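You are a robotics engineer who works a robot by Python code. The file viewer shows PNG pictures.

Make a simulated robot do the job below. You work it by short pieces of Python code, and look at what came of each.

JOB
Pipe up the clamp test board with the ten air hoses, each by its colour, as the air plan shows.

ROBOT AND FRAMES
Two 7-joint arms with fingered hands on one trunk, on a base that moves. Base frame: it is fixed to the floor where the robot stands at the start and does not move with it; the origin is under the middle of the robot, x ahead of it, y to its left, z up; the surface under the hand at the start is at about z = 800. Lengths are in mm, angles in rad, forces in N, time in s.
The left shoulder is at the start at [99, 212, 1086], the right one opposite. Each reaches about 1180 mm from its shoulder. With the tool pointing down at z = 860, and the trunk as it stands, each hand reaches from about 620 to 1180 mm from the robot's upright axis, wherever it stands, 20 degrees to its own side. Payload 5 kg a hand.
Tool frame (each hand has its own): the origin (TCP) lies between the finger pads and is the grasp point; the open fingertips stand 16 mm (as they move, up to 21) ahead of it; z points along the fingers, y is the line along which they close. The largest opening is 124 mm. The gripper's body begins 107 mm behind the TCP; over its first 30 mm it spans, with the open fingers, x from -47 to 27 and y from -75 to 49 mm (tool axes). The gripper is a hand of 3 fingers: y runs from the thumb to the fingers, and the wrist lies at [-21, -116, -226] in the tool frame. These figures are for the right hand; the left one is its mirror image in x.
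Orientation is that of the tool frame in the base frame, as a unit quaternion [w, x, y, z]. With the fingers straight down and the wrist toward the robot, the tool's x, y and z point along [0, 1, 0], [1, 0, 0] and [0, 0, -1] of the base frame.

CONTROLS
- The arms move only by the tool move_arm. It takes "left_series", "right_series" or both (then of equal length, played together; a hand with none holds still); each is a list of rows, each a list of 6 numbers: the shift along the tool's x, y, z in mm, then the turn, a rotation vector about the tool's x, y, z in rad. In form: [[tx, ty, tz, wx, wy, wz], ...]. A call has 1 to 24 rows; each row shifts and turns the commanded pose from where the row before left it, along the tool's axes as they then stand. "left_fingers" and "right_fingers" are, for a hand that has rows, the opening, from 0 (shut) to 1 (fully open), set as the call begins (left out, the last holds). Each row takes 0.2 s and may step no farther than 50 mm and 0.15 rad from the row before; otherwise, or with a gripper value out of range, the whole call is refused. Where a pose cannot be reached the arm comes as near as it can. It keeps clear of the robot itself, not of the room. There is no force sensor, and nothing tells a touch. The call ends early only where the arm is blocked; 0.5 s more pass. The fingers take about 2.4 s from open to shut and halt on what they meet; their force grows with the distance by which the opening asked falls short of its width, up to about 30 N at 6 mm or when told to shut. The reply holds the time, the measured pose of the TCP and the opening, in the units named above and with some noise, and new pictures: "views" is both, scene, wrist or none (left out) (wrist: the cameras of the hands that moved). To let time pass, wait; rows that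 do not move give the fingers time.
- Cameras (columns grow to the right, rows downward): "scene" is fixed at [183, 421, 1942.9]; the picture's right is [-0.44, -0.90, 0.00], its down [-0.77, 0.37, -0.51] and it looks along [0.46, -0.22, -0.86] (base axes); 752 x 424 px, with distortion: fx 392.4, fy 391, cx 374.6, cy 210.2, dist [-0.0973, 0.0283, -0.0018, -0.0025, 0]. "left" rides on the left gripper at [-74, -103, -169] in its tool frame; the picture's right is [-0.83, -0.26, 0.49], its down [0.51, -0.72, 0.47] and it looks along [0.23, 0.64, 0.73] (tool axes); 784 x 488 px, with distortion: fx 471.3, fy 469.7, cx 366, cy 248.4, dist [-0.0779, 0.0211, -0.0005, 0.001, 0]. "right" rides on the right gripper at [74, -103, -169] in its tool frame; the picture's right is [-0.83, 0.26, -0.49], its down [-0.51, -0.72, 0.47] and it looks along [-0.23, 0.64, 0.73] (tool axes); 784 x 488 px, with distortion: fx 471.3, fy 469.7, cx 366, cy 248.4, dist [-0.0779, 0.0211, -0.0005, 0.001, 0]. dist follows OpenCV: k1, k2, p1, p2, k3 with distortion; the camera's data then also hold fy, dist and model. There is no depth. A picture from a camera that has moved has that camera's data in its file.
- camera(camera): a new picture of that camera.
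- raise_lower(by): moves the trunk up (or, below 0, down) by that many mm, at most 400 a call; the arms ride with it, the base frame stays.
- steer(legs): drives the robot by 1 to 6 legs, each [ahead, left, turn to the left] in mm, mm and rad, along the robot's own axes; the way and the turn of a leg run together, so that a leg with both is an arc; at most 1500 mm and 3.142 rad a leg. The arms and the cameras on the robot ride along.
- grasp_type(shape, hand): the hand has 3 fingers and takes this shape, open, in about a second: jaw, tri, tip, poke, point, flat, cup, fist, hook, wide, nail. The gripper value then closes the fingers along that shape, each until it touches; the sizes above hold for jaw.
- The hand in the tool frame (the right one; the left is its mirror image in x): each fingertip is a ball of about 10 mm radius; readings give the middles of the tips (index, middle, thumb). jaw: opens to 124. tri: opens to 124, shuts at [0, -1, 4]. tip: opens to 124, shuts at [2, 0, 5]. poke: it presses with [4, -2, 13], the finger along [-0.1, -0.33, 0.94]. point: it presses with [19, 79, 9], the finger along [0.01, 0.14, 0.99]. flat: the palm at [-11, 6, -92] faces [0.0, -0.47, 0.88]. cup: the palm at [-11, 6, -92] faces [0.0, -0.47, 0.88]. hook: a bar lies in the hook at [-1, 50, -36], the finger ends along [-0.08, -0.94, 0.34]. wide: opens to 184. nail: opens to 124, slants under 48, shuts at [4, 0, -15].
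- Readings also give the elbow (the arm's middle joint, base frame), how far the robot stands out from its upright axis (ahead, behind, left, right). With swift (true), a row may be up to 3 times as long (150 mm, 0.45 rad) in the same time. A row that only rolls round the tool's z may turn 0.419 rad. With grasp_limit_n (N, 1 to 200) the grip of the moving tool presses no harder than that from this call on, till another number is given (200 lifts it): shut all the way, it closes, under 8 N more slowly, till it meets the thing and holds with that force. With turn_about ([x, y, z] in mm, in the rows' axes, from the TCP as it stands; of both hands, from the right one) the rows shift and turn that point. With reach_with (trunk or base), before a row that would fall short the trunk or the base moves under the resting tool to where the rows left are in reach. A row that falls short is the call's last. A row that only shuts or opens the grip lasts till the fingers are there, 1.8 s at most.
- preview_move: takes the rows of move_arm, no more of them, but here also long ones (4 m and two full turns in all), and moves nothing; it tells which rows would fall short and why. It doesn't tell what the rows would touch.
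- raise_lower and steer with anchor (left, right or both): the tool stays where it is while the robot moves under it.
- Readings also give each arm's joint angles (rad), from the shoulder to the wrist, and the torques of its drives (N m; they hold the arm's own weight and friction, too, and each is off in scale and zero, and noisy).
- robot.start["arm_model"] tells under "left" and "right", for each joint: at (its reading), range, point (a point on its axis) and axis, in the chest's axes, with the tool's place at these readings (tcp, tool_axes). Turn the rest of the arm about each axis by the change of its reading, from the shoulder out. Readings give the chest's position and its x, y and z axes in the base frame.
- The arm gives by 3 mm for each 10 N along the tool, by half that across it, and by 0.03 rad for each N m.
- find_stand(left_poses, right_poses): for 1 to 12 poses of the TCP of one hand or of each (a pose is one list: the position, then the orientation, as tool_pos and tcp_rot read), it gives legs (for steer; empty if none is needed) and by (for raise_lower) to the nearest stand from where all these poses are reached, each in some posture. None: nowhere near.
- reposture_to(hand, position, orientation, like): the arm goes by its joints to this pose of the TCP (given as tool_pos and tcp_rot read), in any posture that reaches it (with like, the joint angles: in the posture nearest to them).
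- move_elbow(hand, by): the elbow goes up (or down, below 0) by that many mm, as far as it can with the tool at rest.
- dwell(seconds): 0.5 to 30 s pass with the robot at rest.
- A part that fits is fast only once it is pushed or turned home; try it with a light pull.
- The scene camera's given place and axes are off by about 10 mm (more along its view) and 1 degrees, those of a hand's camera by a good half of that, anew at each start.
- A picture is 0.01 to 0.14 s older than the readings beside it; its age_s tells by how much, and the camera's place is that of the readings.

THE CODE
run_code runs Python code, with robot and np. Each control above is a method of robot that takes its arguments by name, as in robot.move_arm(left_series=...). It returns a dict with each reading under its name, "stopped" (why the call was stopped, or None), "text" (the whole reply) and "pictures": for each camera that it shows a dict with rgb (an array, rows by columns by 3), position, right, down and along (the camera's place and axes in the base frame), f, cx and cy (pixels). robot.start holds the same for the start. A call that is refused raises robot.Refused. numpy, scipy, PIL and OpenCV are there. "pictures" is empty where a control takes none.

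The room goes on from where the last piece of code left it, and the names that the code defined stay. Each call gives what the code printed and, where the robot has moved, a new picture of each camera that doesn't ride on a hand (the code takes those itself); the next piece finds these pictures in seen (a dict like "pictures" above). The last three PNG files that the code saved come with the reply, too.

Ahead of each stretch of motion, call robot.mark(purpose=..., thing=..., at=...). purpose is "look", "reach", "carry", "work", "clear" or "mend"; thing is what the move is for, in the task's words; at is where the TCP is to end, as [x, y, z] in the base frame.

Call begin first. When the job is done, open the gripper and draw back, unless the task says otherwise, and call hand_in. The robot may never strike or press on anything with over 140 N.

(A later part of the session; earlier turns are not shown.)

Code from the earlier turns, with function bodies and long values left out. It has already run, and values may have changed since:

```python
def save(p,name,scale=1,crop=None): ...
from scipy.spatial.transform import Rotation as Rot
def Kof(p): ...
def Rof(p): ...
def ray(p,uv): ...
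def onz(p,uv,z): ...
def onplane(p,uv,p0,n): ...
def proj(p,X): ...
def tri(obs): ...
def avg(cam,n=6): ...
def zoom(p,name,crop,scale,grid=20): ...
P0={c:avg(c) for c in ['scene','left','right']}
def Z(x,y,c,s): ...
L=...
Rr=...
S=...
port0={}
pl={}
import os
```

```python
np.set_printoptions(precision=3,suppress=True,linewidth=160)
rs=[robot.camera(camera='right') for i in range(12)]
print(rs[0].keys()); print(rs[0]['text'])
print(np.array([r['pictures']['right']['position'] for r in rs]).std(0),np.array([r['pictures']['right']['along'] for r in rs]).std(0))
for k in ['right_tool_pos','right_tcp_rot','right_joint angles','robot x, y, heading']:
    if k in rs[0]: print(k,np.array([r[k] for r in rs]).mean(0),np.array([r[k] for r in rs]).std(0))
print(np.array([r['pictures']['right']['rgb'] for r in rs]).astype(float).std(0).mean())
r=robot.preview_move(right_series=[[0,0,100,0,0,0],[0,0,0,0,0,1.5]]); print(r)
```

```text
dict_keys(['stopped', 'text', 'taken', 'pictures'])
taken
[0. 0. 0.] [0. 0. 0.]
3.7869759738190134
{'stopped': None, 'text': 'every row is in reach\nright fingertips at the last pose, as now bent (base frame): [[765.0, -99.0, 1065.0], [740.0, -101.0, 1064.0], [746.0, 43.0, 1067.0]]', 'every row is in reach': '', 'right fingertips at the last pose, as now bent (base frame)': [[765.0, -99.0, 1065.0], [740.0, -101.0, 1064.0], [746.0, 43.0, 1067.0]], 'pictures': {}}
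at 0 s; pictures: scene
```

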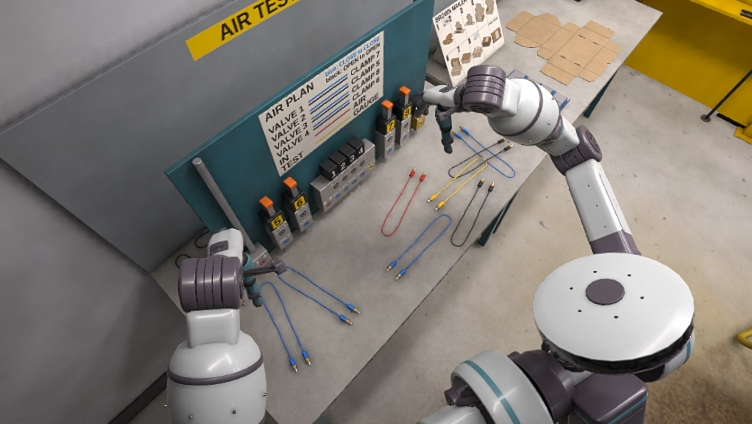

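```python
from scipy.optimize import least_squares
def adj(p,d):
    q=dict(p); R=Rot.from_rotvec(d[3:6]).as_matrix()@Rof(p)
    q['position']=p['position']+Rof(p).T@d[:3]; q['right'],q['down'],q['along']=R; return q
names=list(S.keys())
def bframe(th): return np.array([[np.cos(th),-np.sin(th),0],[np.sin(th),np.cos(th),0],[0,0,1]])
def model(x):
    th,u,zl,zh,v1,pit,v5,v6,v7,v8,va,vg,za,zg,ua,ug,uc=x
    D={'IN':(u,v1+pit,zl),'TEST':(u,v1-4*pit,zl),'AIR':(u+ua,va,za),'GAUGE':(u+ug,vg,zg)}
    for i in range(4): D['C%d'%(i+1)]=(u,v1-i*pit,zl);D['O%d'%(i+1)]=(u,v1-i*pit,zh)
    for i,v in zip((5,6,7,8),(v5,v6,v7,v8)): D['C%d'%i]=(u+uc,v,zl);D['O%d'%i]=(u+uc,v,zh)
    return {k:bframe(th)@np.array(v) for k,v in D.items()}
def res(x):
    M=model(x[:17]);r=[]
    for i,(c,O,sp,sr) in enumerate([('scene',S,8,.012),('left',L,4,.007),('right',Rr,4,.007)]):
        d=x[17+6*i:23+6*i];p=adj(P0[c],d)
        r+=list(((proj(p,[M[k] for k in O])-np.array(list(O.values())))/.3).ravel())+list(d[:3]/sp)+list(d[3:]/sr)
    r+=[(x[12]-x[2])/3,(x[13]-x[2])/3,x[14]/3,x[15]/3,x[16]/3]
    return np.array(r)
x0=np.r_[.37,879,887,944,-93,39,130,53,-343,-420,210,-503,887,887,0,0,0,np.zeros(18)]
s=least_squares(res,x0,x_scale='jac');print(np.degrees(s.x[0]),s.x[:17],s.x[17:].reshape(3,6),s.cost,len(s.fun))
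TH=s.x[0];B=bframe(TH);PORT=model(s.x[:17]);SCd=s.x[17:23]
sc=adj(P0['scene'],SCd);lc=adj(P0['left'],s.x[23:29]);rc=adj(P0['right'],s.x[29:35])
print(tri([(sc,Z(333,410,(360,100),6)),(rc,Z(820,130,(195,350),9))]),tri([(sc,Z(405,610,(360,100),6)),(rc,Z(80,1105,(195,350),9))]))
print('board corner',B.T@onz(lc,Z(580,493,(310,230),5),800))
for uv in [(151,271),(432,290),(540,163),(318,424),(662,13),(175,262),(195,243)]: print(uv,B.T@onz(sc,uv,800))
for xy in [(130,120),(85,185),(120,237),(208,188),(100,402),(487,760),(615,868),(392,882),(513,996)]: print(xy,B.T@onz(lc,Z(*xy,(310,230),5),803))
ub=(B.T@onz(lc,Z(580,493,(310,230),5),800))[0]
for uv in [(167,173),(433,0),(428,80)]: print(uv,B.T@onplane(sc,uv,B[:,0]*ub,B[:,0]))
AM=robot.start['arm_model']
def fk(side,q,chest):
    m=AM[side];R=np.eye(3);t=np.zeros(3);pts=[];axs=[]
    for i in range(7):
        a=np.array(m['axis'][i]);a=a/np.linalg.norm(a);p=np.array(m['point'][i])
        pts.append(R@p+t);axs.append(R@a)
        th=q[i]-m['at'][i];Kx=np.array([[0,-a[2],a[1]],[a[2],0,-a[0]],[-a[1],a[0],0]])
        Ri=np.eye(3)+np.sin(th)*Kx+(1-np.cos(th))*Kx@Kx
        t=t+R@(p-Ri@p);R=R@Ri
    cp,cR=chest
    return cp+cR@(R@np.array(m['tcp'])+t),cR@R@np.array(m['tool_axes']).T,np.array(pts)@cR.T+cp,np.array(axs)@cR.T
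def chest_of(r): return np.array(r['chest position']),np.array(r['chest axes']).T
CH=chest_of(robot.start)
for sd in ['left','right']:
    p,R,pts,axs=fk(sd,AM[sd]['at'],CH);print(p,R,pts,(pts-p)@R,axs@R,sep='\n')
```

```text
21.691975077792133 [   0.379  886.15   881.235  939.976  -99.774   39.689  120.712   37.284 -356.564 -440.325  212.221 -531.826  881.36   880.671   -0.022   -0.033    0.044] [[-7.682  0.724 -0.063 -0.004 -0.001 -0.006]
 [ 1.769  0.817  2.683  0.008 -0.001  0.005]
 [ 2.408  0.123 -2.961 -0.01  -0.004 -0.006]] 49.78846086530722 119
(array([894.486, -79.933, 805.559]), [np.float64(0.17077977258452393), np.float64(0.17077977258444577)]) (array([743.277, -40.71 , 820.952]), [np.float64(0.17111573342551759), np.float64(0.17111573342553202)])
board corner [938.605 271.938 800.   ]
(151, 271) [1168.546  470.685  800.   ]
(432, 290) [471.397 -82.721 800.   ]
(540, 163) [ 470.793 -742.959  800.   ]
(318, 424) [461.542 408.476 800.   ]
(662, 13) [  471.789 -2123.316   800.   ]
(175, 262) [1136.973  398.498  800.   ]
(195, 243) [1145.392  313.37   800.   ]
(130, 120) [1155.414  284.981  803.   ]
(85, 185) [1150.292  310.405  803.   ]
(120, 237) [1123.015  313.77   803.   ]
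(208, 188) [1109.52   283.005  803.   ]
(100, 402) [1082.092  353.126  803.   ]
(487, 760) [903.51 337.98 803.  ]
(615, 868) [858.149 332.411 803.   ]
(392, 882) [899.637 377.155 803.   ]
(513, 996) [854.861 371.992 803.   ]
(167, 173) [ 938.605  269.976 1332.132]
(433, 0) [ 938.605 -593.983 1307.167]
(428, 80) [ 938.605 -625.044  990.468]
[ 574.468  539.8   1184.515]
[[-0.  1. -0.]
 [ 1.  0. -0.]
 [-0. -0. -1.]]
[[  99.548  128.1   1086.8  ]
 [  99.548  211.9   1086.8  ]
 [  95.921  354.6   1101.836]
 [ 115.753  686.    1158.807]
 [ 231.094  668.7   1246.308]
 [ 458.734  561.2   1410.032]
 [ 491.763  561.2   1366.08 ]]
[[-411.625 -474.952   97.975]
 [-327.825 -474.944   97.95 ]
 [-185.129 -478.561   82.872]
 [ 146.252 -458.71    25.794]
 [ 128.914 -343.392  -61.738]
 [  21.343 -115.799 -225.5  ]
 [  21.353  -82.757 -181.555]]
[[-1.    -0.     0.   ]
 [-0.     0.972 -0.236]
 [-0.994  0.025  0.105]
 [ 0.099  0.611  0.785]
 [ 0.358 -0.758  0.545]
 [-0.934 -0.286  0.216]
 [-0.    -0.602 -0.799]]
[ 751.569  -28.3   1169.417]
[[ 0.  1. -0.]
 [ 1. -0.  0.]
 [ 0.  0. -1.]]
[[  99.548 -127.8   1086.8  ]
 [  99.548 -211.5   1086.8  ]
 [ 230.64  -270.    1088.231]
 [ 547.518 -381.    1114.415]
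 [ 599.084 -281.3   1207.523]
 [ 635.754  -49.6   1394.993]
 [ 668.864  -49.6   1350.982]]
[[ -99.593 -652.008   82.617]
 [-183.293 -651.999   82.617]
 [-241.775 -520.902   81.186]
 [-352.73  -204.015   55.002]
 [-253.02  -152.459  -38.106]
 [ -21.311 -115.812 -225.575]
 [ -21.308  -82.702 -181.564]]
[[-1.     0.     0.   ]
 [-0.     0.011  1.   ]
 [-0.407  0.913 -0.01 ]
 [-0.58  -0.267 -0.769]
 [ 0.772  0.122 -0.624]
 [-0.523  0.681 -0.513]
 [-0.     0.602  0.799]]
at 0 s; pictures: none, as the robot has not moved
```

```python
def Rz(a): return bframe(a)
def gripR(side,yaw,t,phi=0,kind='A'):
    # tool rotation (base frame) for a plug with heading yaw (board frame, deg), tilt t, roll phi (deg; + = wrist moves to the arm's own side)
    t=np.radians(t); a=np.array([1.,0,0]); z=np.array([np.sin(t),0,-np.cos(t)])
    sg=(-1 if side=='right' else 1)*(1 if kind=='A' else -1)
    y=np.array([0,sg,0.]); R=np.c_[np.cross(y,z),y,z]
    R=Rot.from_rotvec(a*np.radians(phi)*(1 if side=='right' else -1)).as_matrix()@R
    return B@Rz(np.radians(yaw))@R
LIM=np.array(AM['right']['range'])
def ik(side,p,R,q0,chest,it=60,null=0.0,qref=None):
    q=np.array(q0,float)
    for i in range(it):
        pp,RR,pts,axs=fk(side,q,chest)
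        e=np.r_[(p-pp)/300,Rot.from_matrix(R@RR.T).as_rotvec()]
        if np.linalg.norm(e)<1e-3 and (null==0 or i>8): break
        J=np.r_[np.cross(axs,pp-pts).T/300,axs.T]
        m=np.minimum(q-LIM[:,0],LIM[:,1]-q)
        Ji=J.T@np.linalg.inv(J@J.T+1e-3*np.eye(6))
        dq=Ji@e
        if null:
            g=np.clip(.5-(q-LIM[:,0]),0,None)-np.clip(.5-(LIM[:,1]-q),0,None)
            if qref is not None: g=g+.05*(qref-q)
            dq+=(np.eye(7)-np.linalg.pinv(J)@J)@g*null
        n=np.abs(dq).max()
        if n>.4: dq*=.4/n
        q=np.clip(q+dq,LIM[:,0],LIM[:,1])
    pp,RR,pts,axs=fk(side,q,chest)
    err=np.linalg.norm(np.r_[(p-pp)/300,Rot.from_matrix(R@RR.T).as_rotvec()])
    return q,err,pts
rng=np.random.default_rng(0)
def chest_at(u,v,hd,ch=CH):
    R=Rz(np.radians(hd)+TH); return B@np.array([u,v,0])+R@ch[0],R@ch[1]
def best(side,p,R,chest,n=8):
    out=[]
    for i in range(n):
        q0=np.array([1.2,1.0,-.2,1.5,0,0,0])+rng.normal(size=7)*[.4,.4,.5,.3,1.5,1,1.8]
        q,err,pts=ik(side,p,R,np.clip(q0,LIM[:,0],LIM[:,1]),chest,40,.5)
        if err<.01 and pts[3][2]>900: out.append((np.minimum(q-LIM[:,0],LIM[:,1]-q).min(),q,pts))
    out.sort(key=lambda o:-o[0]); return out
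PL={}
for k,(A_,B_) in pl.items():
    a=B.T@onz(sc,proj(P0['scene'],A_)[0],810);b=B.T@onz(sc,proj(P0['scene'],B_)[0],810)
    d=(b-a)/np.linalg.norm(b-a);PL[k]=(a+d*12,np.degrees(np.arctan2(d[1],d[0])))
PL['k3a']=(np.array([890,337,810.]),-173);PL['k3b']=(np.array([887,376,810.]),-173)
import time;t0=time.time()
ch=chest_at(0,-150,0)
for k in ['b1a','b2a','b3a','ra','ya','k1a','k2a','b4a','k3a']:
    print(k,PL[k][0].round(),round(PL[k][1]))
    for sd in ['left','right']:
        o=best(sd,B@PL[k][0],gripR(sd,PL[k][1],30),ch)
        print('   ',sd,len(o),*( (round(o[0][0],2),o[0][1].round(2),(B.T@o[0][2][3]).round()) if o else ()))
for k in ['AIR','C6','C1','C4','C7','GAUGE']:
    print(k,(B.T@PORT[k]).round())
    for sd in ['left','right']:
        o=best(sd,PORT[k]-B[:,0]*20,gripR(sd,0,30),ch)
        print('   ',sd,len(o),*( (round(o[0][0],2),o[0][1].round(2),(B.T@o[0][2][3]).round()) if o else ()))
print(time.time()-t0)
```

```text
b1a [617. 123. 810.] -168
    left 5 0.59 [ 1.99  1.12 -1.48  1.71 -0.87  1.36  2.41] [ 335.  477. 1039.]
    right 4 0.44 [ 1.85  0.04 -1.24  1.27  1.89 -1.46 -0.44] [ 553. -345.  931.]
b2a [618. 307. 810.] 162
    left 5 0.2 [ 2.49 -0.09  2.22  1.39  0.82  1.8   0.4 ] [ 565.   47. 1201.]
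    right 4 0.26 [ 1.94 -0.14 -1.41  1.18  1.73 -0.98  0.08] [ 554. -259.  971.]
b3a [615. -66. 810.] 86
    left 0
    right 0
ra [ 791. -372.  810.] -74
    left 0
    right 2 0.09 [ 2.44  0.3  -2.23  1.26 -1.2   1.92  0.68] [ 557. -475. 1177.]
ya [ 674. -350.  810.] 81
    left 5 0.0 [ 2.35 -0.4  -2.2   0.79 -0.73  1.99  1.06] [ 527. -151. 1130.]
    right 2 0.26 [ 1.31  1.17 -0.78  2.26 -2.27  1.01 -1.78] [ 250. -793.  941.]
k1a [ 584. -503.  810.] -76
    left 1 0.34 [ 2.09 -0.02 -1.68  1.93 -2.52  1.55 -0.73] [ 574.   19. 1028.]
    right 4 0.1 [-0.45  2.46  0.7   1.96 -1.21  1.74  0.95] [ 453. -644. 1246.]
k2a [ 640. -725.  810.] -112
    left 2 0.08 [ 1.86 -0.33 -1.4   1.23 -2.42  1.03 -1.76] [ 518. -124.  943.]
    right 8 0.19 [-0.42  2.38  0.4   1.37 -0.96  1.76  0.74] [ 425. -682. 1234.]
b4a [ 774. -636.  810.] -6
    left 0
    right 1 0.23 [ 1.75  1.14 -1.21  1.93  0.59 -1.78  2.53] [ 311. -783.  998.]
k3a [890. 337. 810.] -173
    left 0
    right 0
AIR [886. 212. 881.]
    left 3 0.36 [ 2.41  0.87 -1.9   1.78 -2.24  1.64 -0.47] [ 428.  406. 1145.]
    right 0
C6 [886.  37. 881.]
    left 2 0.01 [ 2.08  0.6  -1.45  1.73  0.73 -2.    2.68] [ 512.  303. 1040.]
    right 1 0.0 [ 2.2  -0.15 -1.62  1.12  0.93 -2.01  2.88] [ 568. -257. 1086.]
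C1 [ 886. -100.  881.]
    left 2 0.3 [ 2.52  0.27 -2.04  1.6  -1.89  1.7  -0.11] [ 551.  158. 1217.]
    right 0
C4 [ 886. -219.  881.]
    left 2 0.29 [ 2.51  0.03 -2.04  1.4  -1.79  1.71 -0.09] [ 561.   45. 1216.]
    right 3 0.31 [ 2.52  0.31 -2.04  1.62 -1.91  1.7  -0.12] [ 547. -476. 1216.]
C7 [ 886. -357.  881.]
    left 2 0.14 [ 2.35 -0.22 -1.85  1.06 -1.94  1.86 -0.2 ] [ 556.  -74. 1143.]
    right 1 0.01 [ 2.04  0.63 -1.41  1.74  0.69 -2.    2.64] [ 502. -616. 1029.]
GAUGE [ 886. -532.  881.]
    left 0
    right 1 0.21 [ 2.05  0.92 -1.41  1.77 -2.45  1.79 -0.67] [ 414. -721. 1043.]
2.730839252471924
at 0 s; pictures: none, as the robot has not moved
```

```python
I3=(np.zeros(3),np.eye(3))
ZM={}
for sd in ['left','right']:
    p,R,pts,axs=fk(sd,np.zeros(7),I3);ZM[sd]=(p,R,pts,axs);print(sd,p,R,pts,axs,sep='\n')
def rotv(a,th):
    return Rot.from_rotvec(np.outer(th,a)).as_matrix()
def dec3(R,a1,a2,a3):
    # R = R1 R2 R3, two branches, vectorised
    v=R@a3; k=v@a1
    A=a1@(a3-a2*(a2@a3));Bq=a1@np.cross(a2,a3);C=k-(a1@a2)*(a2@a3)
    ph=np.arctan2(Bq,A);d=np.arccos(np.clip(C/np.hypot(A,Bq),-1,1));out=[]
    for sg in (1,-1):
        t2=ph+sg*d;R2=rotv(a2,t2);w=R2@a3
        t1=np.arctan2(np.cross(w,v)@a1,(w*v).sum(1)-(w@a1)*(v@a1))
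        R3=np.transpose(rotv(a1,t1)@R2,(0,2,1))@R
        e=np.cross(a3,a2);e/=np.linalg.norm(e);f=R3@e
        t3=np.arctan2(np.cross(e,f)@a3,f@e)
        out.append((np.c_[t1,t2,t3]+np.pi)%(2*np.pi)-np.pi)
    return out
SW=np.radians(np.arange(-180,180,5))
def ikall(sd,p,R,chest):
    p0,R0,pts,ax=ZM[sd];cp,cR=chest
    p=cR.T@(p-cp);R=cR.T@R
    Sh=pts[1];W0=pts[5];Rt=R@R0.T;W=p+Rt@(W0-p0);D=np.linalg.norm(W-Sh)
    g=np.linspace(LIM[3,0],LIM[3,1],60);Wg=pts[3]+rotv(ax[3],g)@(W0-pts[3]);dg=np.linalg.norm(Wg-Sh,axis=1)
    i0=dg.argmax()
    if D>dg[i0] or D<dg[-1]: return np.zeros((0,7)),np.zeros((0,3))
    q4=np.interp(-D,-dg[i0:],g[i0:]);R4=rotv(ax[3],[q4])[0];w=pts[3]+R4@(W0-pts[3])-Sh;w/=np.linalg.norm(w);n=(W-Sh)/D
    c=np.cross(w,n);Ra=Rot.from_rotvec(c/np.linalg.norm(c)*np.arctan2(np.linalg.norm(c),w@n)).as_matrix()
    Rs=rotv(n,SW)@Ra;E=(Sh+Rs@(pts[3]-Sh))@cR.T+cp
    Rw=np.transpose(Rs@R4,(0,2,1))@Rt
    Q=[];EE=[]
    for a in dec3(Rs,*ax[:3]):
        for b in dec3(Rw,*ax[4:]):
            Q.append(np.c_[a,np.full(len(a),q4),b]);EE.append(E)
    Q=np.vstack(Q);EE=np.vstack(EE);ok=((Q>=LIM[:,0])&(Q<=LIM[:,1])).all(1)
    return Q[ok],EE[ok]
def marg(Q): return np.minimum(Q-LIM[:,0],LIM[:,1]-Q).min(-1)
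Q,E=ikall('left',np.array([574,539.9,1185]),Rot.from_quat([.707,.707,0,0]).as_matrix(),CH)
print(len(Q),Q[np.abs(Q-AM['left']['at']).sum(1).argmin()])
def show(sd,p,R,ch):
    Q,E=ikall(sd,p,R,ch);ok=E[:,2]>900;Q=Q[ok];E=E[ok]
    if not len(Q): return print('   ',sd,'none')
    i=marg(Q).argmax();print('   ',sd,len(Q),marg(Q)[i].round(2),Q[i].round(2),(B.T@E[i]).round())
ch=chest_at(0,-150,0)
for k in ['b1a','b2a','b3a','ra','ya','k1a','k2a','b4a','k3a']:
    print(k,PL[k][0].round(),round(PL[k][1]))
    for sd in ['left','right']: show(sd,B@PL[k][0],gripR(sd,PL[k][1],30),ch)
for k in ['AIR','C6','C1','C4','C7','GAUGE']:
    print(k,(B.T@PORT[k]).round())
    for sd in ['left','right']: show(sd,PORT[k]-B[:,0]*20,gripR(sd,0,30),ch)
```

```text
left
[  -23.063   190.277 -1169.873]
[[ 0.     0.799 -0.602]
 [ 1.    -0.     0.   ]
 [-0.    -0.602 -0.799]]
[[  20.     127.9      0.   ]
 [  20.     211.7      0.   ]
 [  20.036  211.691 -143.536]
 [  55.929  211.69  -478.464]
 [  20.065  211.617 -619.79 ]
 [  20.124  211.643 -920.093]
 [  20.078  211.63  -975.073]]
[[ 0. -1.  0.]
 [ 1.  0.  0.]
 [-0.  0.  1.]
 [-0. -1.  0.]
 [-0.  0.  1.]
 [ 0. -1. -0.]
 [-0. -0.  1.]]
right
[  -23.303  -190.441 -1169.906]
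[[ 0.     0.799 -0.602]
 [ 1.    -0.     0.   ]
 [-0.    -0.602 -0.799]]
[[  20.    -128.       0.   ]
 [  20.    -211.7      0.   ]
 [  20.029 -211.769 -143.56 ]
 [  55.91  -211.788 -478.42 ]
 [  19.994 -211.799 -619.765]
 [  19.94  -211.798 -920.056]
 [  19.92  -211.758 -975.132]]
[[ 0. -1.  0.]
 [-1.  0.  0.]
 [-0. -0. -1.]
 [-0. -1.  0.]
 [-0.  0. -1.]
 [-0. -1. -0.]
 [-0. -0. -1.]]
48 [ 0.78   1.661  0.527  1.895  1.655 -1.573  0.368]
b1a [617. 123. 810.] -168
    left 57 0.69 [ 2.28  1.11 -1.86  1.71 -0.73  1.26  2.31] [ 345.  474. 1095.]
    right 34 0.47 [ 2.04  0.07 -1.53  1.27  2.18 -1.27 -0.54] [ 573. -360. 1011.]
b2a [618. 307. 810.] 162
    left 61 0.36 [-0.51  2.2   0.65  1.39 -0.58  1.65  1.54] [ 383.  436. 1186.]
    right 26 0.27 [ 2.03 -0.13 -1.54  1.19  1.89 -0.88  0.06] [ 562. -262. 1009.]
b3a [615. -66. 810.] 86
    left 20 0.3 [ 2.56  0.2  -2.26  1.63 -0.8   1.69  1.2 ] [ 552.  128. 1233.]
    right 40 0.2 [ 2.7   0.41 -2.34  2.31 -2.65  0.87 -0.44] [ 506. -529. 1279.]
ra [ 791. -372.  810.] -74
    left 38 0.67 [ 2.01  0.27 -1.54  1.74  0.62 -1.29  2.04] [561. 157. 996.]
    right 12 0.18 [ 2.51  0.24 -2.37  1.26 -1.09  1.83  0.64] [ 556. -451. 1205.]
ya [ 674. -350.  810.] 81
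    left 2 0.0 [ 2.33 -0.39 -2.15  0.79 -0.78  2.01  1.08] [ 530. -146. 1123.]
    right 37 0.26 [-0.25  2.09  0.51  2.26 -2.55  0.52 -1.04] [ 315. -768. 1223.]
k1a [ 584. -503.  810.] -76
    left 32 0.39 [ 1.99 -0.01 -1.61  1.93  0.55 -1.61  2.32] [567.  22. 985.]
    right 22 0.17 [ 2.67  0.7  -2.4   1.96 -1.23  1.77  0.96] [ 451. -652. 1235.]
k2a [ 640. -725.  810.] -112
    left 28 0.09 [ 2.01 -0.31 -1.57  1.23 -2.28  0.92 -1.62] [ 536. -119. 1002.]
    right 57 0.27 [ 2.48 -0.13  2.23  1.37  0.36  1.44 -0.21] [ 565. -329. 1199.]
b4a [ 774. -636.  810.] -6
    left none
    right 48 0.49 [-0.54  2.07  0.85  1.93 -2.27  1.5  -0.31] [ 342. -768. 1165.]
k3a [890. 337. 810.] -173
    left none
    right none
AIR [886. 212. 881.]
    left 52 0.43 [ 2.51  0.84 -2.04  1.78 -2.18  1.58 -0.43] [ 430.  398. 1176.]
    right none
C6 [886.  37. 881.]
    left 32 0.37 [ 2.6   0.49 -2.16  1.73 -1.96  1.59 -0.18] [ 509.  262. 1237.]
    right 24 0.21 [ 2.42 -0.19 -1.96  1.12 -1.82  1.79 -0.16] [ 554. -237. 1175.]
C1 [ 886. -100.  881.]
    left 17 0.38 [ 2.59  0.23 -2.14  1.6  -1.82  1.62 -0.09] [ 545.  142. 1246.]
    right 17 0.36 [ 2.61  0.01 -2.18  1.44 -1.68  1.59 -0.07] [ 548. -338. 1256.]
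C4 [ 886. -219.  881.]
    left 17 0.38 [ 2.58 -0.01 -2.15  1.4  -1.69  1.62 -0.08] [ 551.   26. 1246.]
    right 18 0.36 [ 2.61  0.25 -2.17  1.62 -1.81  1.59 -0.09] [ 539. -453. 1255.]
C7 [ 886. -357.  881.]
    left 24 0.17 [ 2.39 -0.23 -1.93  1.06 -1.85  1.81 -0.18] [ 552.  -81. 1162.]
    right 37 0.38 [ 2.56  0.55 -2.11  1.75 -2.01  1.62 -0.21] [ 503. -585. 1220.]
GAUGE [ 886. -532.  881.]
    left none
    right 54 0.42 [ 2.55  0.86 -2.09  1.77 -2.17  1.54 -0.44] [ 420. -705. 1184.]
at 0 s; pictures: none, as the robot has not moved
```

```python
def chest_guess(dz,pitch,x=83):
    return np.array([x,0,1098.6+dz]),Rot.from_rotvec([0,np.radians(pitch),0]).as_matrix()
def score(sd,p,R,ch):
    Q,E=ikall(sd,p,R,ch);ok=(E[:,2]>920)&(Q[:,2]<1.0)&(Q[:,0]>0);Q=Q[ok]
    return marg(Q).max() if len(Q) else -1
for dz,pt in [(0,36),(150,25),(250,12)]:
  for st in [(0,0,-21.7),(0,-150,0),(80,-150,0)]:
    ch=chest_at(*st,chest_guess(dz,pt));print('--',dz,st)
    for sd in ['left','right']:
        print(sd,' '.join('%s:%.2f'%(k,score(sd,B@PL[k][0],gripR(sd,PL[k][1],30),ch)) for k in ['b1a','b2a','b3a','ra','ya','k1a','k2a','b4a','k3a']),'|',' '.join('%s:%.2f/%.2f'%(k,score(sd,PORT[k]-B[:,0]*20,gripR(sd,0,30),ch),score(sd,PORT[k]-B[:,0]*20,gripR(sd,0,30,25),ch)) for k in ['AIR','C6','C1','C4','C7','GAUGE']))
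def quat(R): return [float(v) for v in np.roll(Rot.from_matrix(R).as_quat(),1)]
def pose7(p,R): return [float(v) for v in p]+quat(R)
print(robot.find_stand(right_poses=[pose7(B@PL[k][0],gripR('right',PL[k][1],30)) for k in ['b3a','ya','b4a']]+[pose7(PORT[k]-B[:,0]*20,gripR('right',0,30)) for k in ['C1','GAUGE']])['text'])
```

```text
-- 0 (0, 0, -21.7)
left b1a:0.54 b2a:0.59 b3a:0.31 ra:0.67 ya:0.05 k1a:0.48 k2a:0.23 b4a:-1.00 k3a:0.28 | AIR:0.25/0.53 C6:0.28/0.44 C1:0.30/0.45 C4:0.30/0.45 C7:0.28/0.49 GAUGE:-1.00/0.08
right b1a:0.24 b2a:0.09 b3a:0.33 ra:0.16 ya:0.57 k1a:0.21 k2a:0.06 b4a:0.58 k3a:-1.00 | AIR:-1.00/-1.00 C6:0.07/0.25 C1:0.30/0.49 C4:0.46/0.61 C7:0.51/0.67 GAUGE:0.62/0.72
-- 0 (0, -150, 0)
left b1a:0.69 b2a:0.29 b3a:0.30 ra:0.68 ya:0.00 k1a:0.39 k2a:0.09 b4a:-1.00 k3a:-1.00 | AIR:0.43/0.61 C6:0.37/0.55 C1:0.38/0.53 C4:0.38/0.51 C7:0.17/0.40 GAUGE:-1.00/-1.00
right b1a:0.47 b2a:0.27 b3a:0.20 ra:0.18 ya:0.26 k1a:0.17 k2a:0.08 b4a:0.44 k3a:-1.00 | AIR:-1.00/0.03 C6:0.21/0.43 C1:0.36/0.53 C4:0.36/0.51 C7:0.38/0.54 GAUGE:0.42/0.61
-- 0 (80, -150, 0)
left b1a:0.59 b2a:0.31 b3a:0.37 ra:0.58 ya:0.10 k1a:0.31 k2a:0.09 b4a:-1.00 k3a:-1.00 | AIR:0.36/0.54 C6:0.32/0.51 C1:0.33/0.49 C4:0.33/0.46 C7:0.19/0.43 GAUGE:-1.00/0.06
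right b1a:0.54 b2a:0.31 b3a:0.03 ra:0.20 ya:0.07 k1a:0.20 k2a:0.08 b4a:0.35 k3a:-1.00 | AIR:-1.00/0.11 C6:0.22/0.46 C1:0.31/0.47 C4:0.31/0.47 C7:0.32/0.48 GAUGE:0.34/0.54
-- 150 (0, 0, -21.7)
left b1a:0.66 b2a:0.55 b3a:0.39 ra:0.74 ya:0.03 k1a:0.46 k2a:0.18 b4a:-1.00 k3a:0.18 | AIR:0.38/0.58 C6:0.31/0.58 C1:0.35/0.57 C4:0.35/0.57 C7:0.29/0.56 GAUGE:-1.00/-1.00
right b1a:0.21 b2a:0.07 b3a:0.45 ra:0.23 ya:0.69 k1a:0.26 k2a:0.15 b4a:0.62 k3a:-1.00 | AIR:-1.00/-1.00 C6:0.05/0.24 C1:0.29/0.48 C4:0.47/0.66 C7:0.55/0.77 GAUGE:0.63/0.81
-- 150 (0, -150, 0)
left b1a:0.80 b2a:0.42 b3a:0.35 ra:0.65 ya:-1.00 k1a:0.42 k2a:0.07 b4a:-1.00 k3a:-1.00 | AIR:0.50/0.70 C6:0.43/0.69 C1:0.39/0.62 C4:0.37/0.60 C7:0.17/0.40 GAUGE:-1.00/-1.00
right b1a:0.43 b2a:0.23 b3a:0.34 ra:0.23 ya:0.39 k1a:0.29 k2a:0.24 b4a:0.38 k3a:-1.00 | AIR:-1.00/0.01 C6:0.21/0.44 C1:0.38/0.62 C4:0.40/0.64 C7:0.42/0.67 GAUGE:0.50/0.72
-- 150 (80, -150, 0)
left b1a:0.71 b2a:0.47 b3a:0.39 ra:0.68 ya:0.10 k1a:0.37 k2a:0.09 b4a:-1.00 k3a:-1.00 | AIR:0.43/0.59 C6:0.36/0.56 C1:0.37/0.58 C4:0.35/0.58 C7:0.19/0.43 GAUGE:-1.00/0.05
right b1a:0.51 b2a:0.29 b3a:0.18 ra:0.29 ya:0.22 k1a:0.26 k2a:0.26 b4a:0.32 k3a:-1.00 | AIR:-1.00/0.10 C6:0.22/0.46 C1:0.37/0.56 C4:0.36/0.57 C7:0.37/0.55 GAUGE:0.46/0.60
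-- 250 (0, 0, -21.7)
left b1a:0.80 b2a:0.68 b3a:0.41 ra:0.78 ya:-1.00 k1a:0.50 k2a:0.09 b4a:-1.00 k3a:-1.00 | AIR:0.43/0.54 C6:0.38/0.60 C1:0.37/0.60 C4:0.38/0.62 C7:0.28/0.55 GAUGE:-1.00/-1.00
right b1a:0.14 b2a:0.02 b3a:0.60 ra:0.19 ya:0.83 k1a:0.31 k2a:-1.00 b4a:0.72 k3a:-1.00 | AIR:-1.00/-1.00 C6:0.01/0.21 C1:0.29/0.45 C4:0.44/0.62 C7:0.48/0.68 GAUGE:0.68/0.83
-- 250 (0, -150, 0)
left b1a:0.86 b2a:0.48 b3a:0.36 ra:0.62 ya:-1.00 k1a:0.43 k2a:0.03 b4a:-1.00 k3a:-1.00 | AIR:0.46/0.61 C6:0.47/0.60 C1:0.42/0.63 C4:0.37/0.62 C7:0.13/0.37 GAUGE:-1.00/-1.00
right b1a:0.37 b2a:0.17 b3a:0.49 ra:0.29 ya:0.54 k1a:0.32 k2a:0.31 b4a:0.50 k3a:-1.00 | AIR:-1.00/-1.00 C6:0.19/0.41 C1:0.39/0.64 C4:0.44/0.62 C7:0.47/0.61 GAUGE:0.47/0.62
-- 250 (80, -150, 0)
left b1a:0.85 b2a:0.55 b3a:0.41 ra:0.66 ya:0.06 k1a:0.43 k2a:0.07 b4a:-1.00 k3a:-1.00 | AIR:0.38/0.54 C6:0.38/0.54 C1:0.38/0.61 C4:0.37/0.57 C7:0.18/0.42 GAUGE:-1.00/0.01
right b1a:0.47 b2a:0.25 b3a:0.35 ra:0.32 ya:0.38 k1a:0.33 k2a:0.35 b4a:0.44 k3a:-1.00 | AIR:-1.00/0.07 C6:0.21/0.45 C1:0.35/0.59 C4:0.35/0.59 C7:0.40/0.53 GAUGE:0.37/0.55
legs: [[75.0, 0.0, 0.0]]
by: 0.0
at 0 s; pictures: scene
```

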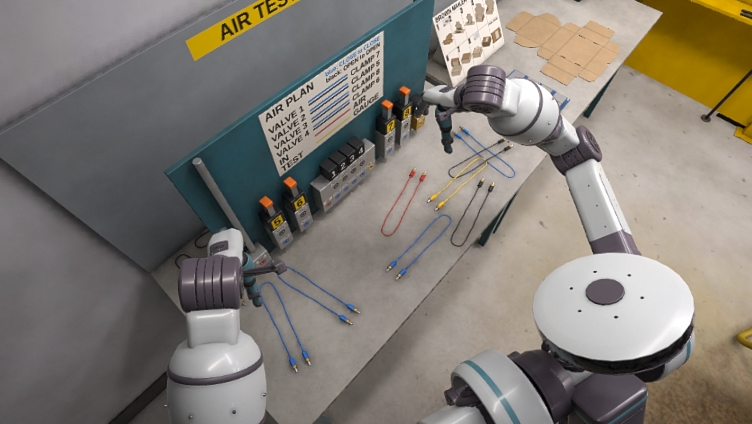

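```python
from scipy.interpolate import BSpline
ST=dict(robot.start); LOG=[]
def Rq(q): return Rot.from_quat(np.roll(q,-1)).as_matrix()
def tcp(sd,r=None):
    r=r or ST; return np.array(r[sd+'_tool_pos']),Rq(r[sd+'_tcp_rot'])
def par2pose(sd,w): return B@np.array(w[:3],float),gripR(sd,*w[3:6])
def pose2par(sd,p,R,near=None):
    M=B.T@R@(B.T@gripR(sd,0,0)).T
    a=Rot.from_matrix(M).as_euler('ZXY',degrees=True)
    w=np.r_[B.T@p,a[0],-a[2],a[1]*(1 if sd=='right' else -1)]
    if near is None: near=-90 if sd=='left' else 90
    w[3]=(w[3]-near+180)%360-180+near
    return w
def cur(sd): return pose2par(sd,*tcp(sd))
def plan(sd,wps,start=None,vmax=42,wmax=.14,n=None,vend=None):
    w0=cur(sd) if start is None else np.array(start,float)
    C=np.array([w0]+[np.array(w,float) for w in wps]);k=min(2,len(C)-1)
    kn=np.r_[[0]*k,np.linspace(0,1,len(C)-k+1),[1]*k]
    W=BSpline(kn,C,k)(np.linspace(0,1,300));Ps=[par2pose(sd,w) for w in W]
    dp=np.linalg.norm(np.diff(W[:,:3],axis=0),axis=1);Rs=Rot.from_matrix([p[1] for p in Ps]);dr=(Rs[:-1].inv()*Rs[1:]).magnitude()
    s=np.r_[0,np.cumsum(dp)]
    v=np.minimum(vmax,np.minimum(np.sqrt(12**2+2*14*s[1:]),np.sqrt((vend or 10)**2+2*12*(s[-1]-s[1:]))))
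    T=np.r_[0,np.cumsum(np.maximum(dp/v,dr/wmax)+1e-9)]
    N=max(n or 1,int(np.ceil(T[-1]-1e-3)))
    return np.array([np.interp(np.linspace(0,T[-1],N+1),T,W[:,j]) for j in range(6)]).T
def rows_of(sd,W):
    Ps=[par2pose(sd,w) for w in W]
    return [[float(x) for x in np.r_[a[1].T@(b[0]-a[0]),Rot.from_matrix(a[1].T@b[1]).as_rotvec()]] for a,b in zip(Ps[:-1],Ps[1:])]
HS=np.array([[2,22,5,10],[0,-22,4,10],[8,42,-25,14],[-16,42,-25,14],[8,45,-60,18],[-16,45,-60,18],[0,-42,-30,16],[0,-52,-75,26],[-10,0,-105,40],[-10,-50,-150,45],[-21,-116,-226,62],[74,-103,-169,22]],float)
def sph(sd,w):
    p,R=par2pose(sd,w);h=HS.copy()
    if sd=='left': h[:,0]*=-1
    return (p+h[:,:3]@R.T)@B,h[:,3]
ZT=803
BOX=[([470,-2200,0],[1170,480,ZT]),([938,-625,0],[960,272,1335]),([886,-570,840],[940,245,1040]),([895,-470,1040],[940,145,1110]),([895,195,900],[935,230,1340]),([1168,-2200,0],[1400,900,2000])]
def clear(sd,W,skip=0):
    m=(1e9,)
    for i,w in enumerate(W):
        c,r=sph(sd,w)
        for j,(lo,hi) in enumerate(BOX):
            d=(np.linalg.norm(np.maximum(np.maximum(np.array(lo)-c,c-np.array(hi)),0),axis=1)-r)[skip:]
            if d.min()<m[0]: m=(round(d.min(),1),'row',i,'sph',int(d.argmin())+skip,'box',j)
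    return m
def pv(sd,W): 
    if len(W)>25: W=W[np.unique(np.linspace(0,len(W)-1,25).round().astype(int))]
    return robot.preview_move(**{sd+'_series':rows_of(sd,W)})['text']
print(cur('left'),cur('right'),PL['ra'],PL['rb'],{k:(B.T@v).round() for k,v in PORT.items()})
W1=plan('left',[[760,0,1130,-90,15,0],[770,-335,900,-74,30,0]])
W2=plan('left',[[791,-372,813,-74,30,0]],start=W1[-1]);W3=plan('left',[[791,-372,900,-74,30,0],[780,-60,900,0,30,0],[866,-60,881,0,30,0]],start=W2[-1])
print(len(W1),clear('left',W1),clear('left',W3,2))
WR=plan('right',[[560,-680,1120,90,20,0]],n=len(W1)-1)
print(robot.preview_move(left_series=rows_of('left',W1),right_series=rows_of('right',WR))['text'])
print(pv('left',np.vstack([W1,W2[1:],W3[1:]])))
```

```text
[ 732.908  289.507 1185.    -111.692   -0.      -0.   ] [ 687.468 -303.599 1168.5     68.308   -0.       0.   ] (array([ 791.003, -372.486,  810.   ]), np.float64(-73.7619480553162)) (array([ 753.337, -383.384,  810.   ]), np.float64(-71.08120831853186)) {'IN': array([886., -60., 881.]), 'TEST': array([ 886., -259.,  881.]), 'AIR': array([886., 212., 881.]), 'GAUGE': array([ 886., -532.,  881.]), 'C1': array([ 886., -100.,  881.]), 'O1': array([ 886., -100.,  940.]), 'C2': array([ 886., -139.,  881.]), 'O2': array([ 886., -139.,  940.]), 'C3': array([ 886., -179.,  881.]), 'O3': array([ 886., -179.,  940.]), 'C4': array([ 886., -219.,  881.]), 'O4': array([ 886., -219.,  940.]), 'C5': array([886., 121., 881.]), 'O5': array([886., 121., 940.]), 'C6': array([886.,  37., 881.]), 'O6': array([886.,  37., 940.]), 'C7': array([ 886., -357.,  881.]), 'O7': array([ 886., -357.,  940.]), 'C8': array([ 886., -440.,  881.]), 'O8': array([ 886., -440.,  940.])}
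20 (np.float64(60.7), 'row', 16, 'sph', 4, 'box', 2) (np.float64(9.7), 'row', 0, 'sph', 3, 'box', 0)
left hand would fall short: row 18, 19 (row 18: joint 2 at its end (1 is at the shoulder); short by 13.0 mm and 0.017 rad; another posture of the arm reaches the last pose; with reach_with the robot looks for a place from which the rows are in reach)
left fingertips at the last pose, as now bent (base frame): [[902.0, 9.0, 900.0], [889.0, 25.0, 886.0], [783.0, -72.0, 897.0]]
right fingertips at the last pose, as now bent (base frame): [[834.0, -390.0, 1120.0], [843.0, -411.0, 1110.0], [704.0, -451.0, 1118.0]]
left hand would fall short: row 12, 13, 14, 15, 16, 17, 18, 19, 20, 22, 23, 24 (row 12: joint 2 at its end (1 is at the shoulder); short by 12.0 mm and 0.017 rad; another posture of the arm reaches the last pose; with reach_with the robot looks for a place from which the rows are in reach)
left fingertips at the last pose, as now bent (base frame): [[810.0, 334.0, 881.0], [790.0, 326.0, 868.0], [854.0, 197.0, 878.0]]
at 0 s; pictures: scene
```

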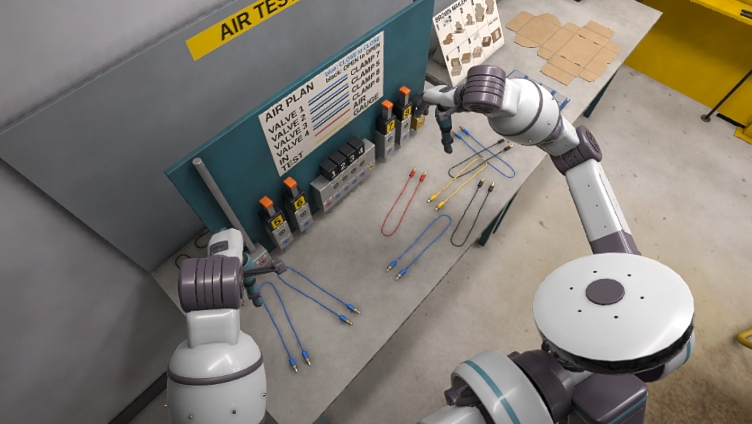

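```python
def br(sd,w,ch=None):
    Q,E=ikall(sd,*par2pose(sd,w),ch or chest_of(ST));s=''
    for sg in (-1,1):
        ok=(E[:,2]>920)&(Q[:,1]<1.57)&(Q[:,0]>0)&(Q[:,2]<1)&(Q[:,5]*sg>0)
        if ok.any():
            i=np.where(ok)[0][marg(Q[ok]).argmax()];s+=' | %.2f %s ez %d..%d'%(marg(Q[i]),Q[i].round(1),E[ok,2].min(),E[ok,2].max())
        else: s+=' | none'
    return s
for sd,ks,ps in [('left',['b1a','b2a','ra','k1a','k2a','k3a'],['AIR','C6','IN','C4','O8']),('right',['b3a','ya','b4a','b1a'],['C1','C4','C7','GAUGE'])]:
    for k in ks: print(sd,k,br(sd,np.r_[PL[k][0],(PL[k][1]+90)%360-90,30,0]))
    for k in ps:
        for ph in (0,25): print(sd,k,ph,br(sd,np.r_[B.T@PORT[k]-[20,0,0],0,30,ph]))
```

```text
left b1a  | 0.54 [ 0.8  1.3 -0.2  2.   2.  -1.4 -0.4] ez 944..1099 | 0.43 [ 1.9  1.5 -1.4  2.  -0.9  1.1  2.6] ez 944..1099
left b2a  | 0.32 [ 1.5  1.5 -1.   1.7  2.3 -1.7 -1.1] ez 928..1095 | 0.32 [ 1.5  1.5 -1.   1.7 -0.9  1.7  2. ] ez 928..1095
left ra  | 0.67 [ 2.2  0.4 -1.8  1.7  0.7 -1.3  2.3] ez 937..1307 | 0.54 [ 2.4  0.4 -2.   1.7 -2.3  1.2 -0.7] ez 937..1307
left k1a  | 0.42 [ 2.2  0.1 -1.7  1.8  0.7 -1.6  2.5] ez 946..1306 | 0.48 [ 2.3  0.1 -1.9  1.8 -2.3  1.5 -0.5] ez 946..1356
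left k2a  | 0.23 [ 2.1 -0.2 -1.6  1.   0.9 -0.9  1.6] ez 931..1202 | 0.23 [ 2.1 -0.2 -1.6  1.  -2.2  0.9 -1.5] ez 931..1202
left k3a  | 0.24 [ 2.2  1.  -1.9  0.6  2.6 -1.8 -1.3] ez 981..1101 | 0.28 [ 2.3  1.  -2.3  0.6 -0.3  1.7  1.8] ez 981..1116
left AIR 0  | 0.12 [ 2.6  1.2 -2.   2.   1.  -1.8  2.9] ez 1052..1236 | 0.25 [ 2.7  1.1 -2.2  2.  -2.1  1.8 -0.2] ez 1052..1236
left AIR 25  | 0.25 [ 1.6  1.3 -0.8  2.   1.  -1.7  2.7] ez 926..1173 | 0.47 [ 2.4  1.4 -1.8  2.  -2.   1.5 -0.3] ez 926..1173
left C6 0  | none | 0.28 [ 2.7  0.7 -2.3  1.8 -1.9  1.7  0. ] ez 1129..1314
left C6 25  | 0.05 [ 1.7  0.9 -1.   1.9  0.9 -2.   2.9] ez 971..1000 | 0.44 [ 2.5  1.  -1.9  1.9 -1.9  1.6  0. ] ez 971..1297
left IN 0  | none | 0.28 [ 2.6  0.5 -2.2  1.7 -1.8  1.7  0.1] ez 1144..1331
left IN 25  | 0.04 [ 2.9  0.6 -2.5  1.8  1.5 -1.2 -3. ] ez 1229..1328 | 0.43 [ 2.5  0.8 -1.9  1.8 -1.9  1.6  0.1] ez 995..1328
left C4 0  | none | 0.31 [ 2.6  0.2 -2.3  1.4 -1.6  1.7  0. ] ez 1150..1310
left C4 25  | 0.07 [ 2.7  0.4 -2.3  1.6  1.6 -1.3 -2.9] ez 1132..1348 | 0.45 [ 2.5  0.5 -2.   1.6 -1.7  1.5  0.2] ez 1002..1348
left O8 0  | 0.08 [ 2.3 -0.3 -1.9  0.5  1.2 -1.9  2.8] ez 1105..1165 | 0.08 [ 2.3 -0.3 -1.9  0.5 -1.9  1.9 -0.4] ez 1099..1165
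left O8 25  | 0.02 [ 2.1 -0.  -1.1  1.   0.7 -2.   3. ] ez 1028..1042 | 0.38 [ 2.5 -0.  -1.9  1.  -1.6  1.6  0. ] ez 1028..1287
right b3a  | 0.32 [ 2.6  0.4 -2.2  2.2  0.6 -0.6  2.3] ez 938..1350 | 0.32 [ 2.5  0.4 -2.1  2.2 -2.5  0.7 -1. ] ez 938..1308
right ya  | 0.57 [ 2.3  0.9 -1.9  1.9  1.3 -0.5  1.2] ez 923..1270 | 0.57 [ 2.3  0.9 -1.9  1.9 -1.9  0.5 -2. ] ez 923..1270
right b4a  | 0.58 [ 2.2  0.8 -1.7  1.6  0.7 -1.4  2.4] ez 942..1250 | 0.55 [ 2.3  0.7 -2.   1.6 -2.3  1.3 -0.6] ez 942..1250
right b1a  | 0.24 [ 2.1 -0.2 -1.6  1.2  2.3 -1.4 -0.7] ez 931..1153 | 0.24 [ 2.1 -0.2 -1.6  1.2 -0.9  1.4  2.4] ez 931..1222
right C1 0  | 0.22 [ 2.3 -0.1 -1.8  1.4  1.  -1.7  2.8] ez 1007..1319 | 0.31 [ 2.4 -0.1 -1.8  1.4 -2.   1.7 -0.3] ez 1007..1319
right C1 25  | 0.27 [ 2.   0.1 -1.3  1.4  0.9 -1.7  2.7] ez 924..1356 | 0.49 [ 2.3  0.1 -1.7  1.4 -2.   1.5 -0.3] ez 924..1356
right C4 0  | 0.29 [ 2.3  0.1 -1.7  1.5  0.9 -1.7  2.7] ez 935..1338 | 0.46 [ 2.5  0.1 -2.   1.5 -2.   1.5 -0.3] ez 935..1338
right C4 25  | 0.37 [ 2.1  0.3 -1.4  1.5  0.9 -1.6  2.6] ez 936..1356 | 0.61 [ 2.4  0.3 -1.8  1.5 -1.9  1.4 -0.4] ez 936..1356
right C7 0  | 0.41 [ 2.3  0.3 -1.8  1.5  0.9 -1.6  2.6] ez 934..1326 | 0.51 [ 2.4  0.3 -1.9  1.5 -2.1  1.5 -0.5] ez 934..1326
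right C7 25  | 0.51 [ 2.1  0.5 -1.4  1.5  1.  -1.5  2.5] ez 937..1330 | 0.66 [ 2.3  0.5 -1.7  1.5 -1.9  1.3 -0.6] ez 937..1330
right GAUGE 0  | 0.61 [ 2.3  0.5 -1.8  1.4  0.9 -1.4  2.4] ez 930..1292 | 0.62 [ 2.3  0.5 -1.8  1.4 -2.2  1.4 -0.7] ez 930..1292
right GAUGE 25  | 0.72 [ 2.2  0.6 -1.5  1.3  1.2 -1.3  2.2] ez 925..1283 | 0.72 [ 2.2  0.6 -1.5  1.3 -2.   1.3 -0.9] ez 925..1283
at 0 s; pictures: none, as the robot has not moved
```

```python
def pick_q(sd,w,sg,ez=None):
    Q,E=ikall(sd,*par2pose(sd,w),chest_of(ST));ok=(E[:,2]>920)&(Q[:,1]<1.57)&(Q[:,0]>0)&(Q[:,2]<1)&(Q[:,5]*sg>0)
    Q=Q[ok];E=E[ok]
    i=marg(Q).argmax() if ez is None else np.abs(E[:,2]-ez).argmin()
    return Q[i]
def jsweep(sd,q1,n=12):
    q0=np.array(ST[sd+' joint angles'] if sd+' joint angles' in ST else ST[sd+'_joint angles']);W=[]
    for s_ in np.linspace(0,1,n+1):
        p,R,pts,_=fk(sd,q0+(q1-q0)*s_,chest_of(ST));w=pose2par(sd,p,R);W.append(w);print(w.round(),(B.T@pts[3]).round(),clear(sd,[w]))
for wh in ([765,-320,930,-74,30,0],):
  for ez in (1000,1150,1280):
    q=pick_q('left',wh,1,ez);print(q);jsweep('left',q,8)
```

```text
[ 2.007  0.54  -1.276  1.91  -2.461  1.618 -1.09 ]
[ 733.  289. 1184. -112.    0.    0.] [ 361.  595. 1159.] (np.float64(109.6), 'row', 0, 'sph', 5, 'box', 4)
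[ 876.  326. 1185. -117.  -21.  -25.] [ 381.  591. 1092.] (np.float64(36.3), 'row', 0, 'sph', 2, 'box', 1)
[ 961.  311. 1225. -143.  -60.  -37.] [ 413.  571. 1032.] (np.float64(-14.0), 'row', 0, 'sph', 2, 'box', 1)
[ 976.  209. 1273. -173. -102.  -24.] [454. 534. 985.] (np.float64(-17.9), 'row', 0, 'sph', 8, 'box', 4)
[ 920.   36. 1283. -188. -133.    6.] [500. 483. 954.] (np.float64(1.8), 'row', 0, 'sph', 1, 'box', 1)
[ 820. -150. 1216. -186. -163.   41.] [546. 422. 942.] (np.float64(27.9), 'row', 0, 'sph', 11, 'box', 3)
[ 735. -279. 1084. -136.  125.   64.] [588. 352. 949.] (np.float64(77.0), 'row', 0, 'sph', 11, 'box', 3)
[ 721. -327.  959.  -84.   54.   40.] [622. 279. 974.] (np.float64(91.4), 'row', 0, 'sph', 4, 'box', 2)
[ 765. -320.  930.  -74.   30.    0.] [ 643.  205. 1014.] (np.float64(66.0), 'row', 0, 'sph', 4, 'box', 2)
[ 2.328  0.568 -1.662  1.91  -2.284  1.412 -0.878]
[ 733.  289. 1184. -112.    0.    0.] [ 361.  595. 1159.] (np.float64(109.6), 'row', 0, 'sph', 5, 'box', 4)
[ 871.  323. 1175. -116.  -18.  -23.] [ 381.  591. 1093.] (np.float64(38.0), 'row', 0, 'sph', 2, 'box', 1)
[ 961.  300. 1205. -139.  -53.  -36.] [ 417.  569. 1038.] (np.float64(-17.2), 'row', 0, 'sph', 5, 'box', 1)
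[ 985.  189. 1254. -171.  -95.  -27.] [463. 530. 999.] (np.float64(-26.0), 'row', 0, 'sph', 7, 'box', 4)
[ 931.    6. 1278. -191. -125.    1.] [515. 478. 983.] (np.float64(-10.0), 'row', 0, 'sph', 1, 'box', 1)
[ 819. -186. 1228. -196. -150.   38.] [565. 416. 990.] (np.float64(33.1), 'row', 0, 'sph', 11, 'box', 3)
[ 716. -314. 1101. -153.  145.   70.] [ 607.  349. 1021.] (np.float64(86.7), 'row', 0, 'sph', 11, 'box', 3)
[ 697. -348.  967.  -81.   53.   45.] [ 635.  281. 1071.] (np.float64(116.5), 'row', 0, 'sph', 4, 'box', 2)
[ 765. -320.  930.  -74.   30.    0.] [ 645.  216. 1137.] (np.float64(66.0), 'row', 0, 'sph', 4, 'box', 2)
[ 2.7    0.459 -2.12   1.91  -2.118  1.114 -0.652]
[ 733.  289. 1184. -112.    0.    0.] [ 361.  595. 1159.] (np.float64(109.6), 'row', 0, 'sph', 5, 'box', 4)
[ 867.  318. 1156. -114.  -15.  -21.] [ 385.  590. 1087.] (np.float64(38.2), 'row', 0, 'sph', 2, 'box', 1)
[ 963.  277. 1169. -134.  -44.  -35.] [ 429.  561. 1032.] (np.float64(-18.0), 'row', 0, 'sph', 4, 'box', 1)
[ 995.  145. 1217. -167.  -84.  -31.] [ 486.  512. 1003.] (np.float64(-18.0), 'row', 0, 'sph', 4, 'box', 1)
[ 938.  -57. 1261. -193. -115.   -6.] [ 546.  448. 1006.] (np.float64(-10.0), 'row', 0, 'sph', 0, 'box', 1)
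[ 803. -259. 1234. -204. -139.   31.] [ 596.  378. 1041.] (np.float64(51.0), 'row', 0, 'sph', 11, 'box', 3)
[ 676. -382. 1113. -179.  172.   71.] [ 627.  307. 1105.] (np.float64(112.4), 'row', 0, 'sph', 11, 'box', 3)
[ 660. -390.  967.  -79.   52.   50.] [ 633.  241. 1189.] (np.float64(119.5), 'row', 0, 'sph', 3, 'box', 0)
[ 765. -320.  930.  -74.   30.    0.] [ 608.  184. 1282.] (np.float64(66.0), 'row', 0, 'sph', 4, 'box', 2)
at 0 s; pictures: none, as the robot has not moved
```

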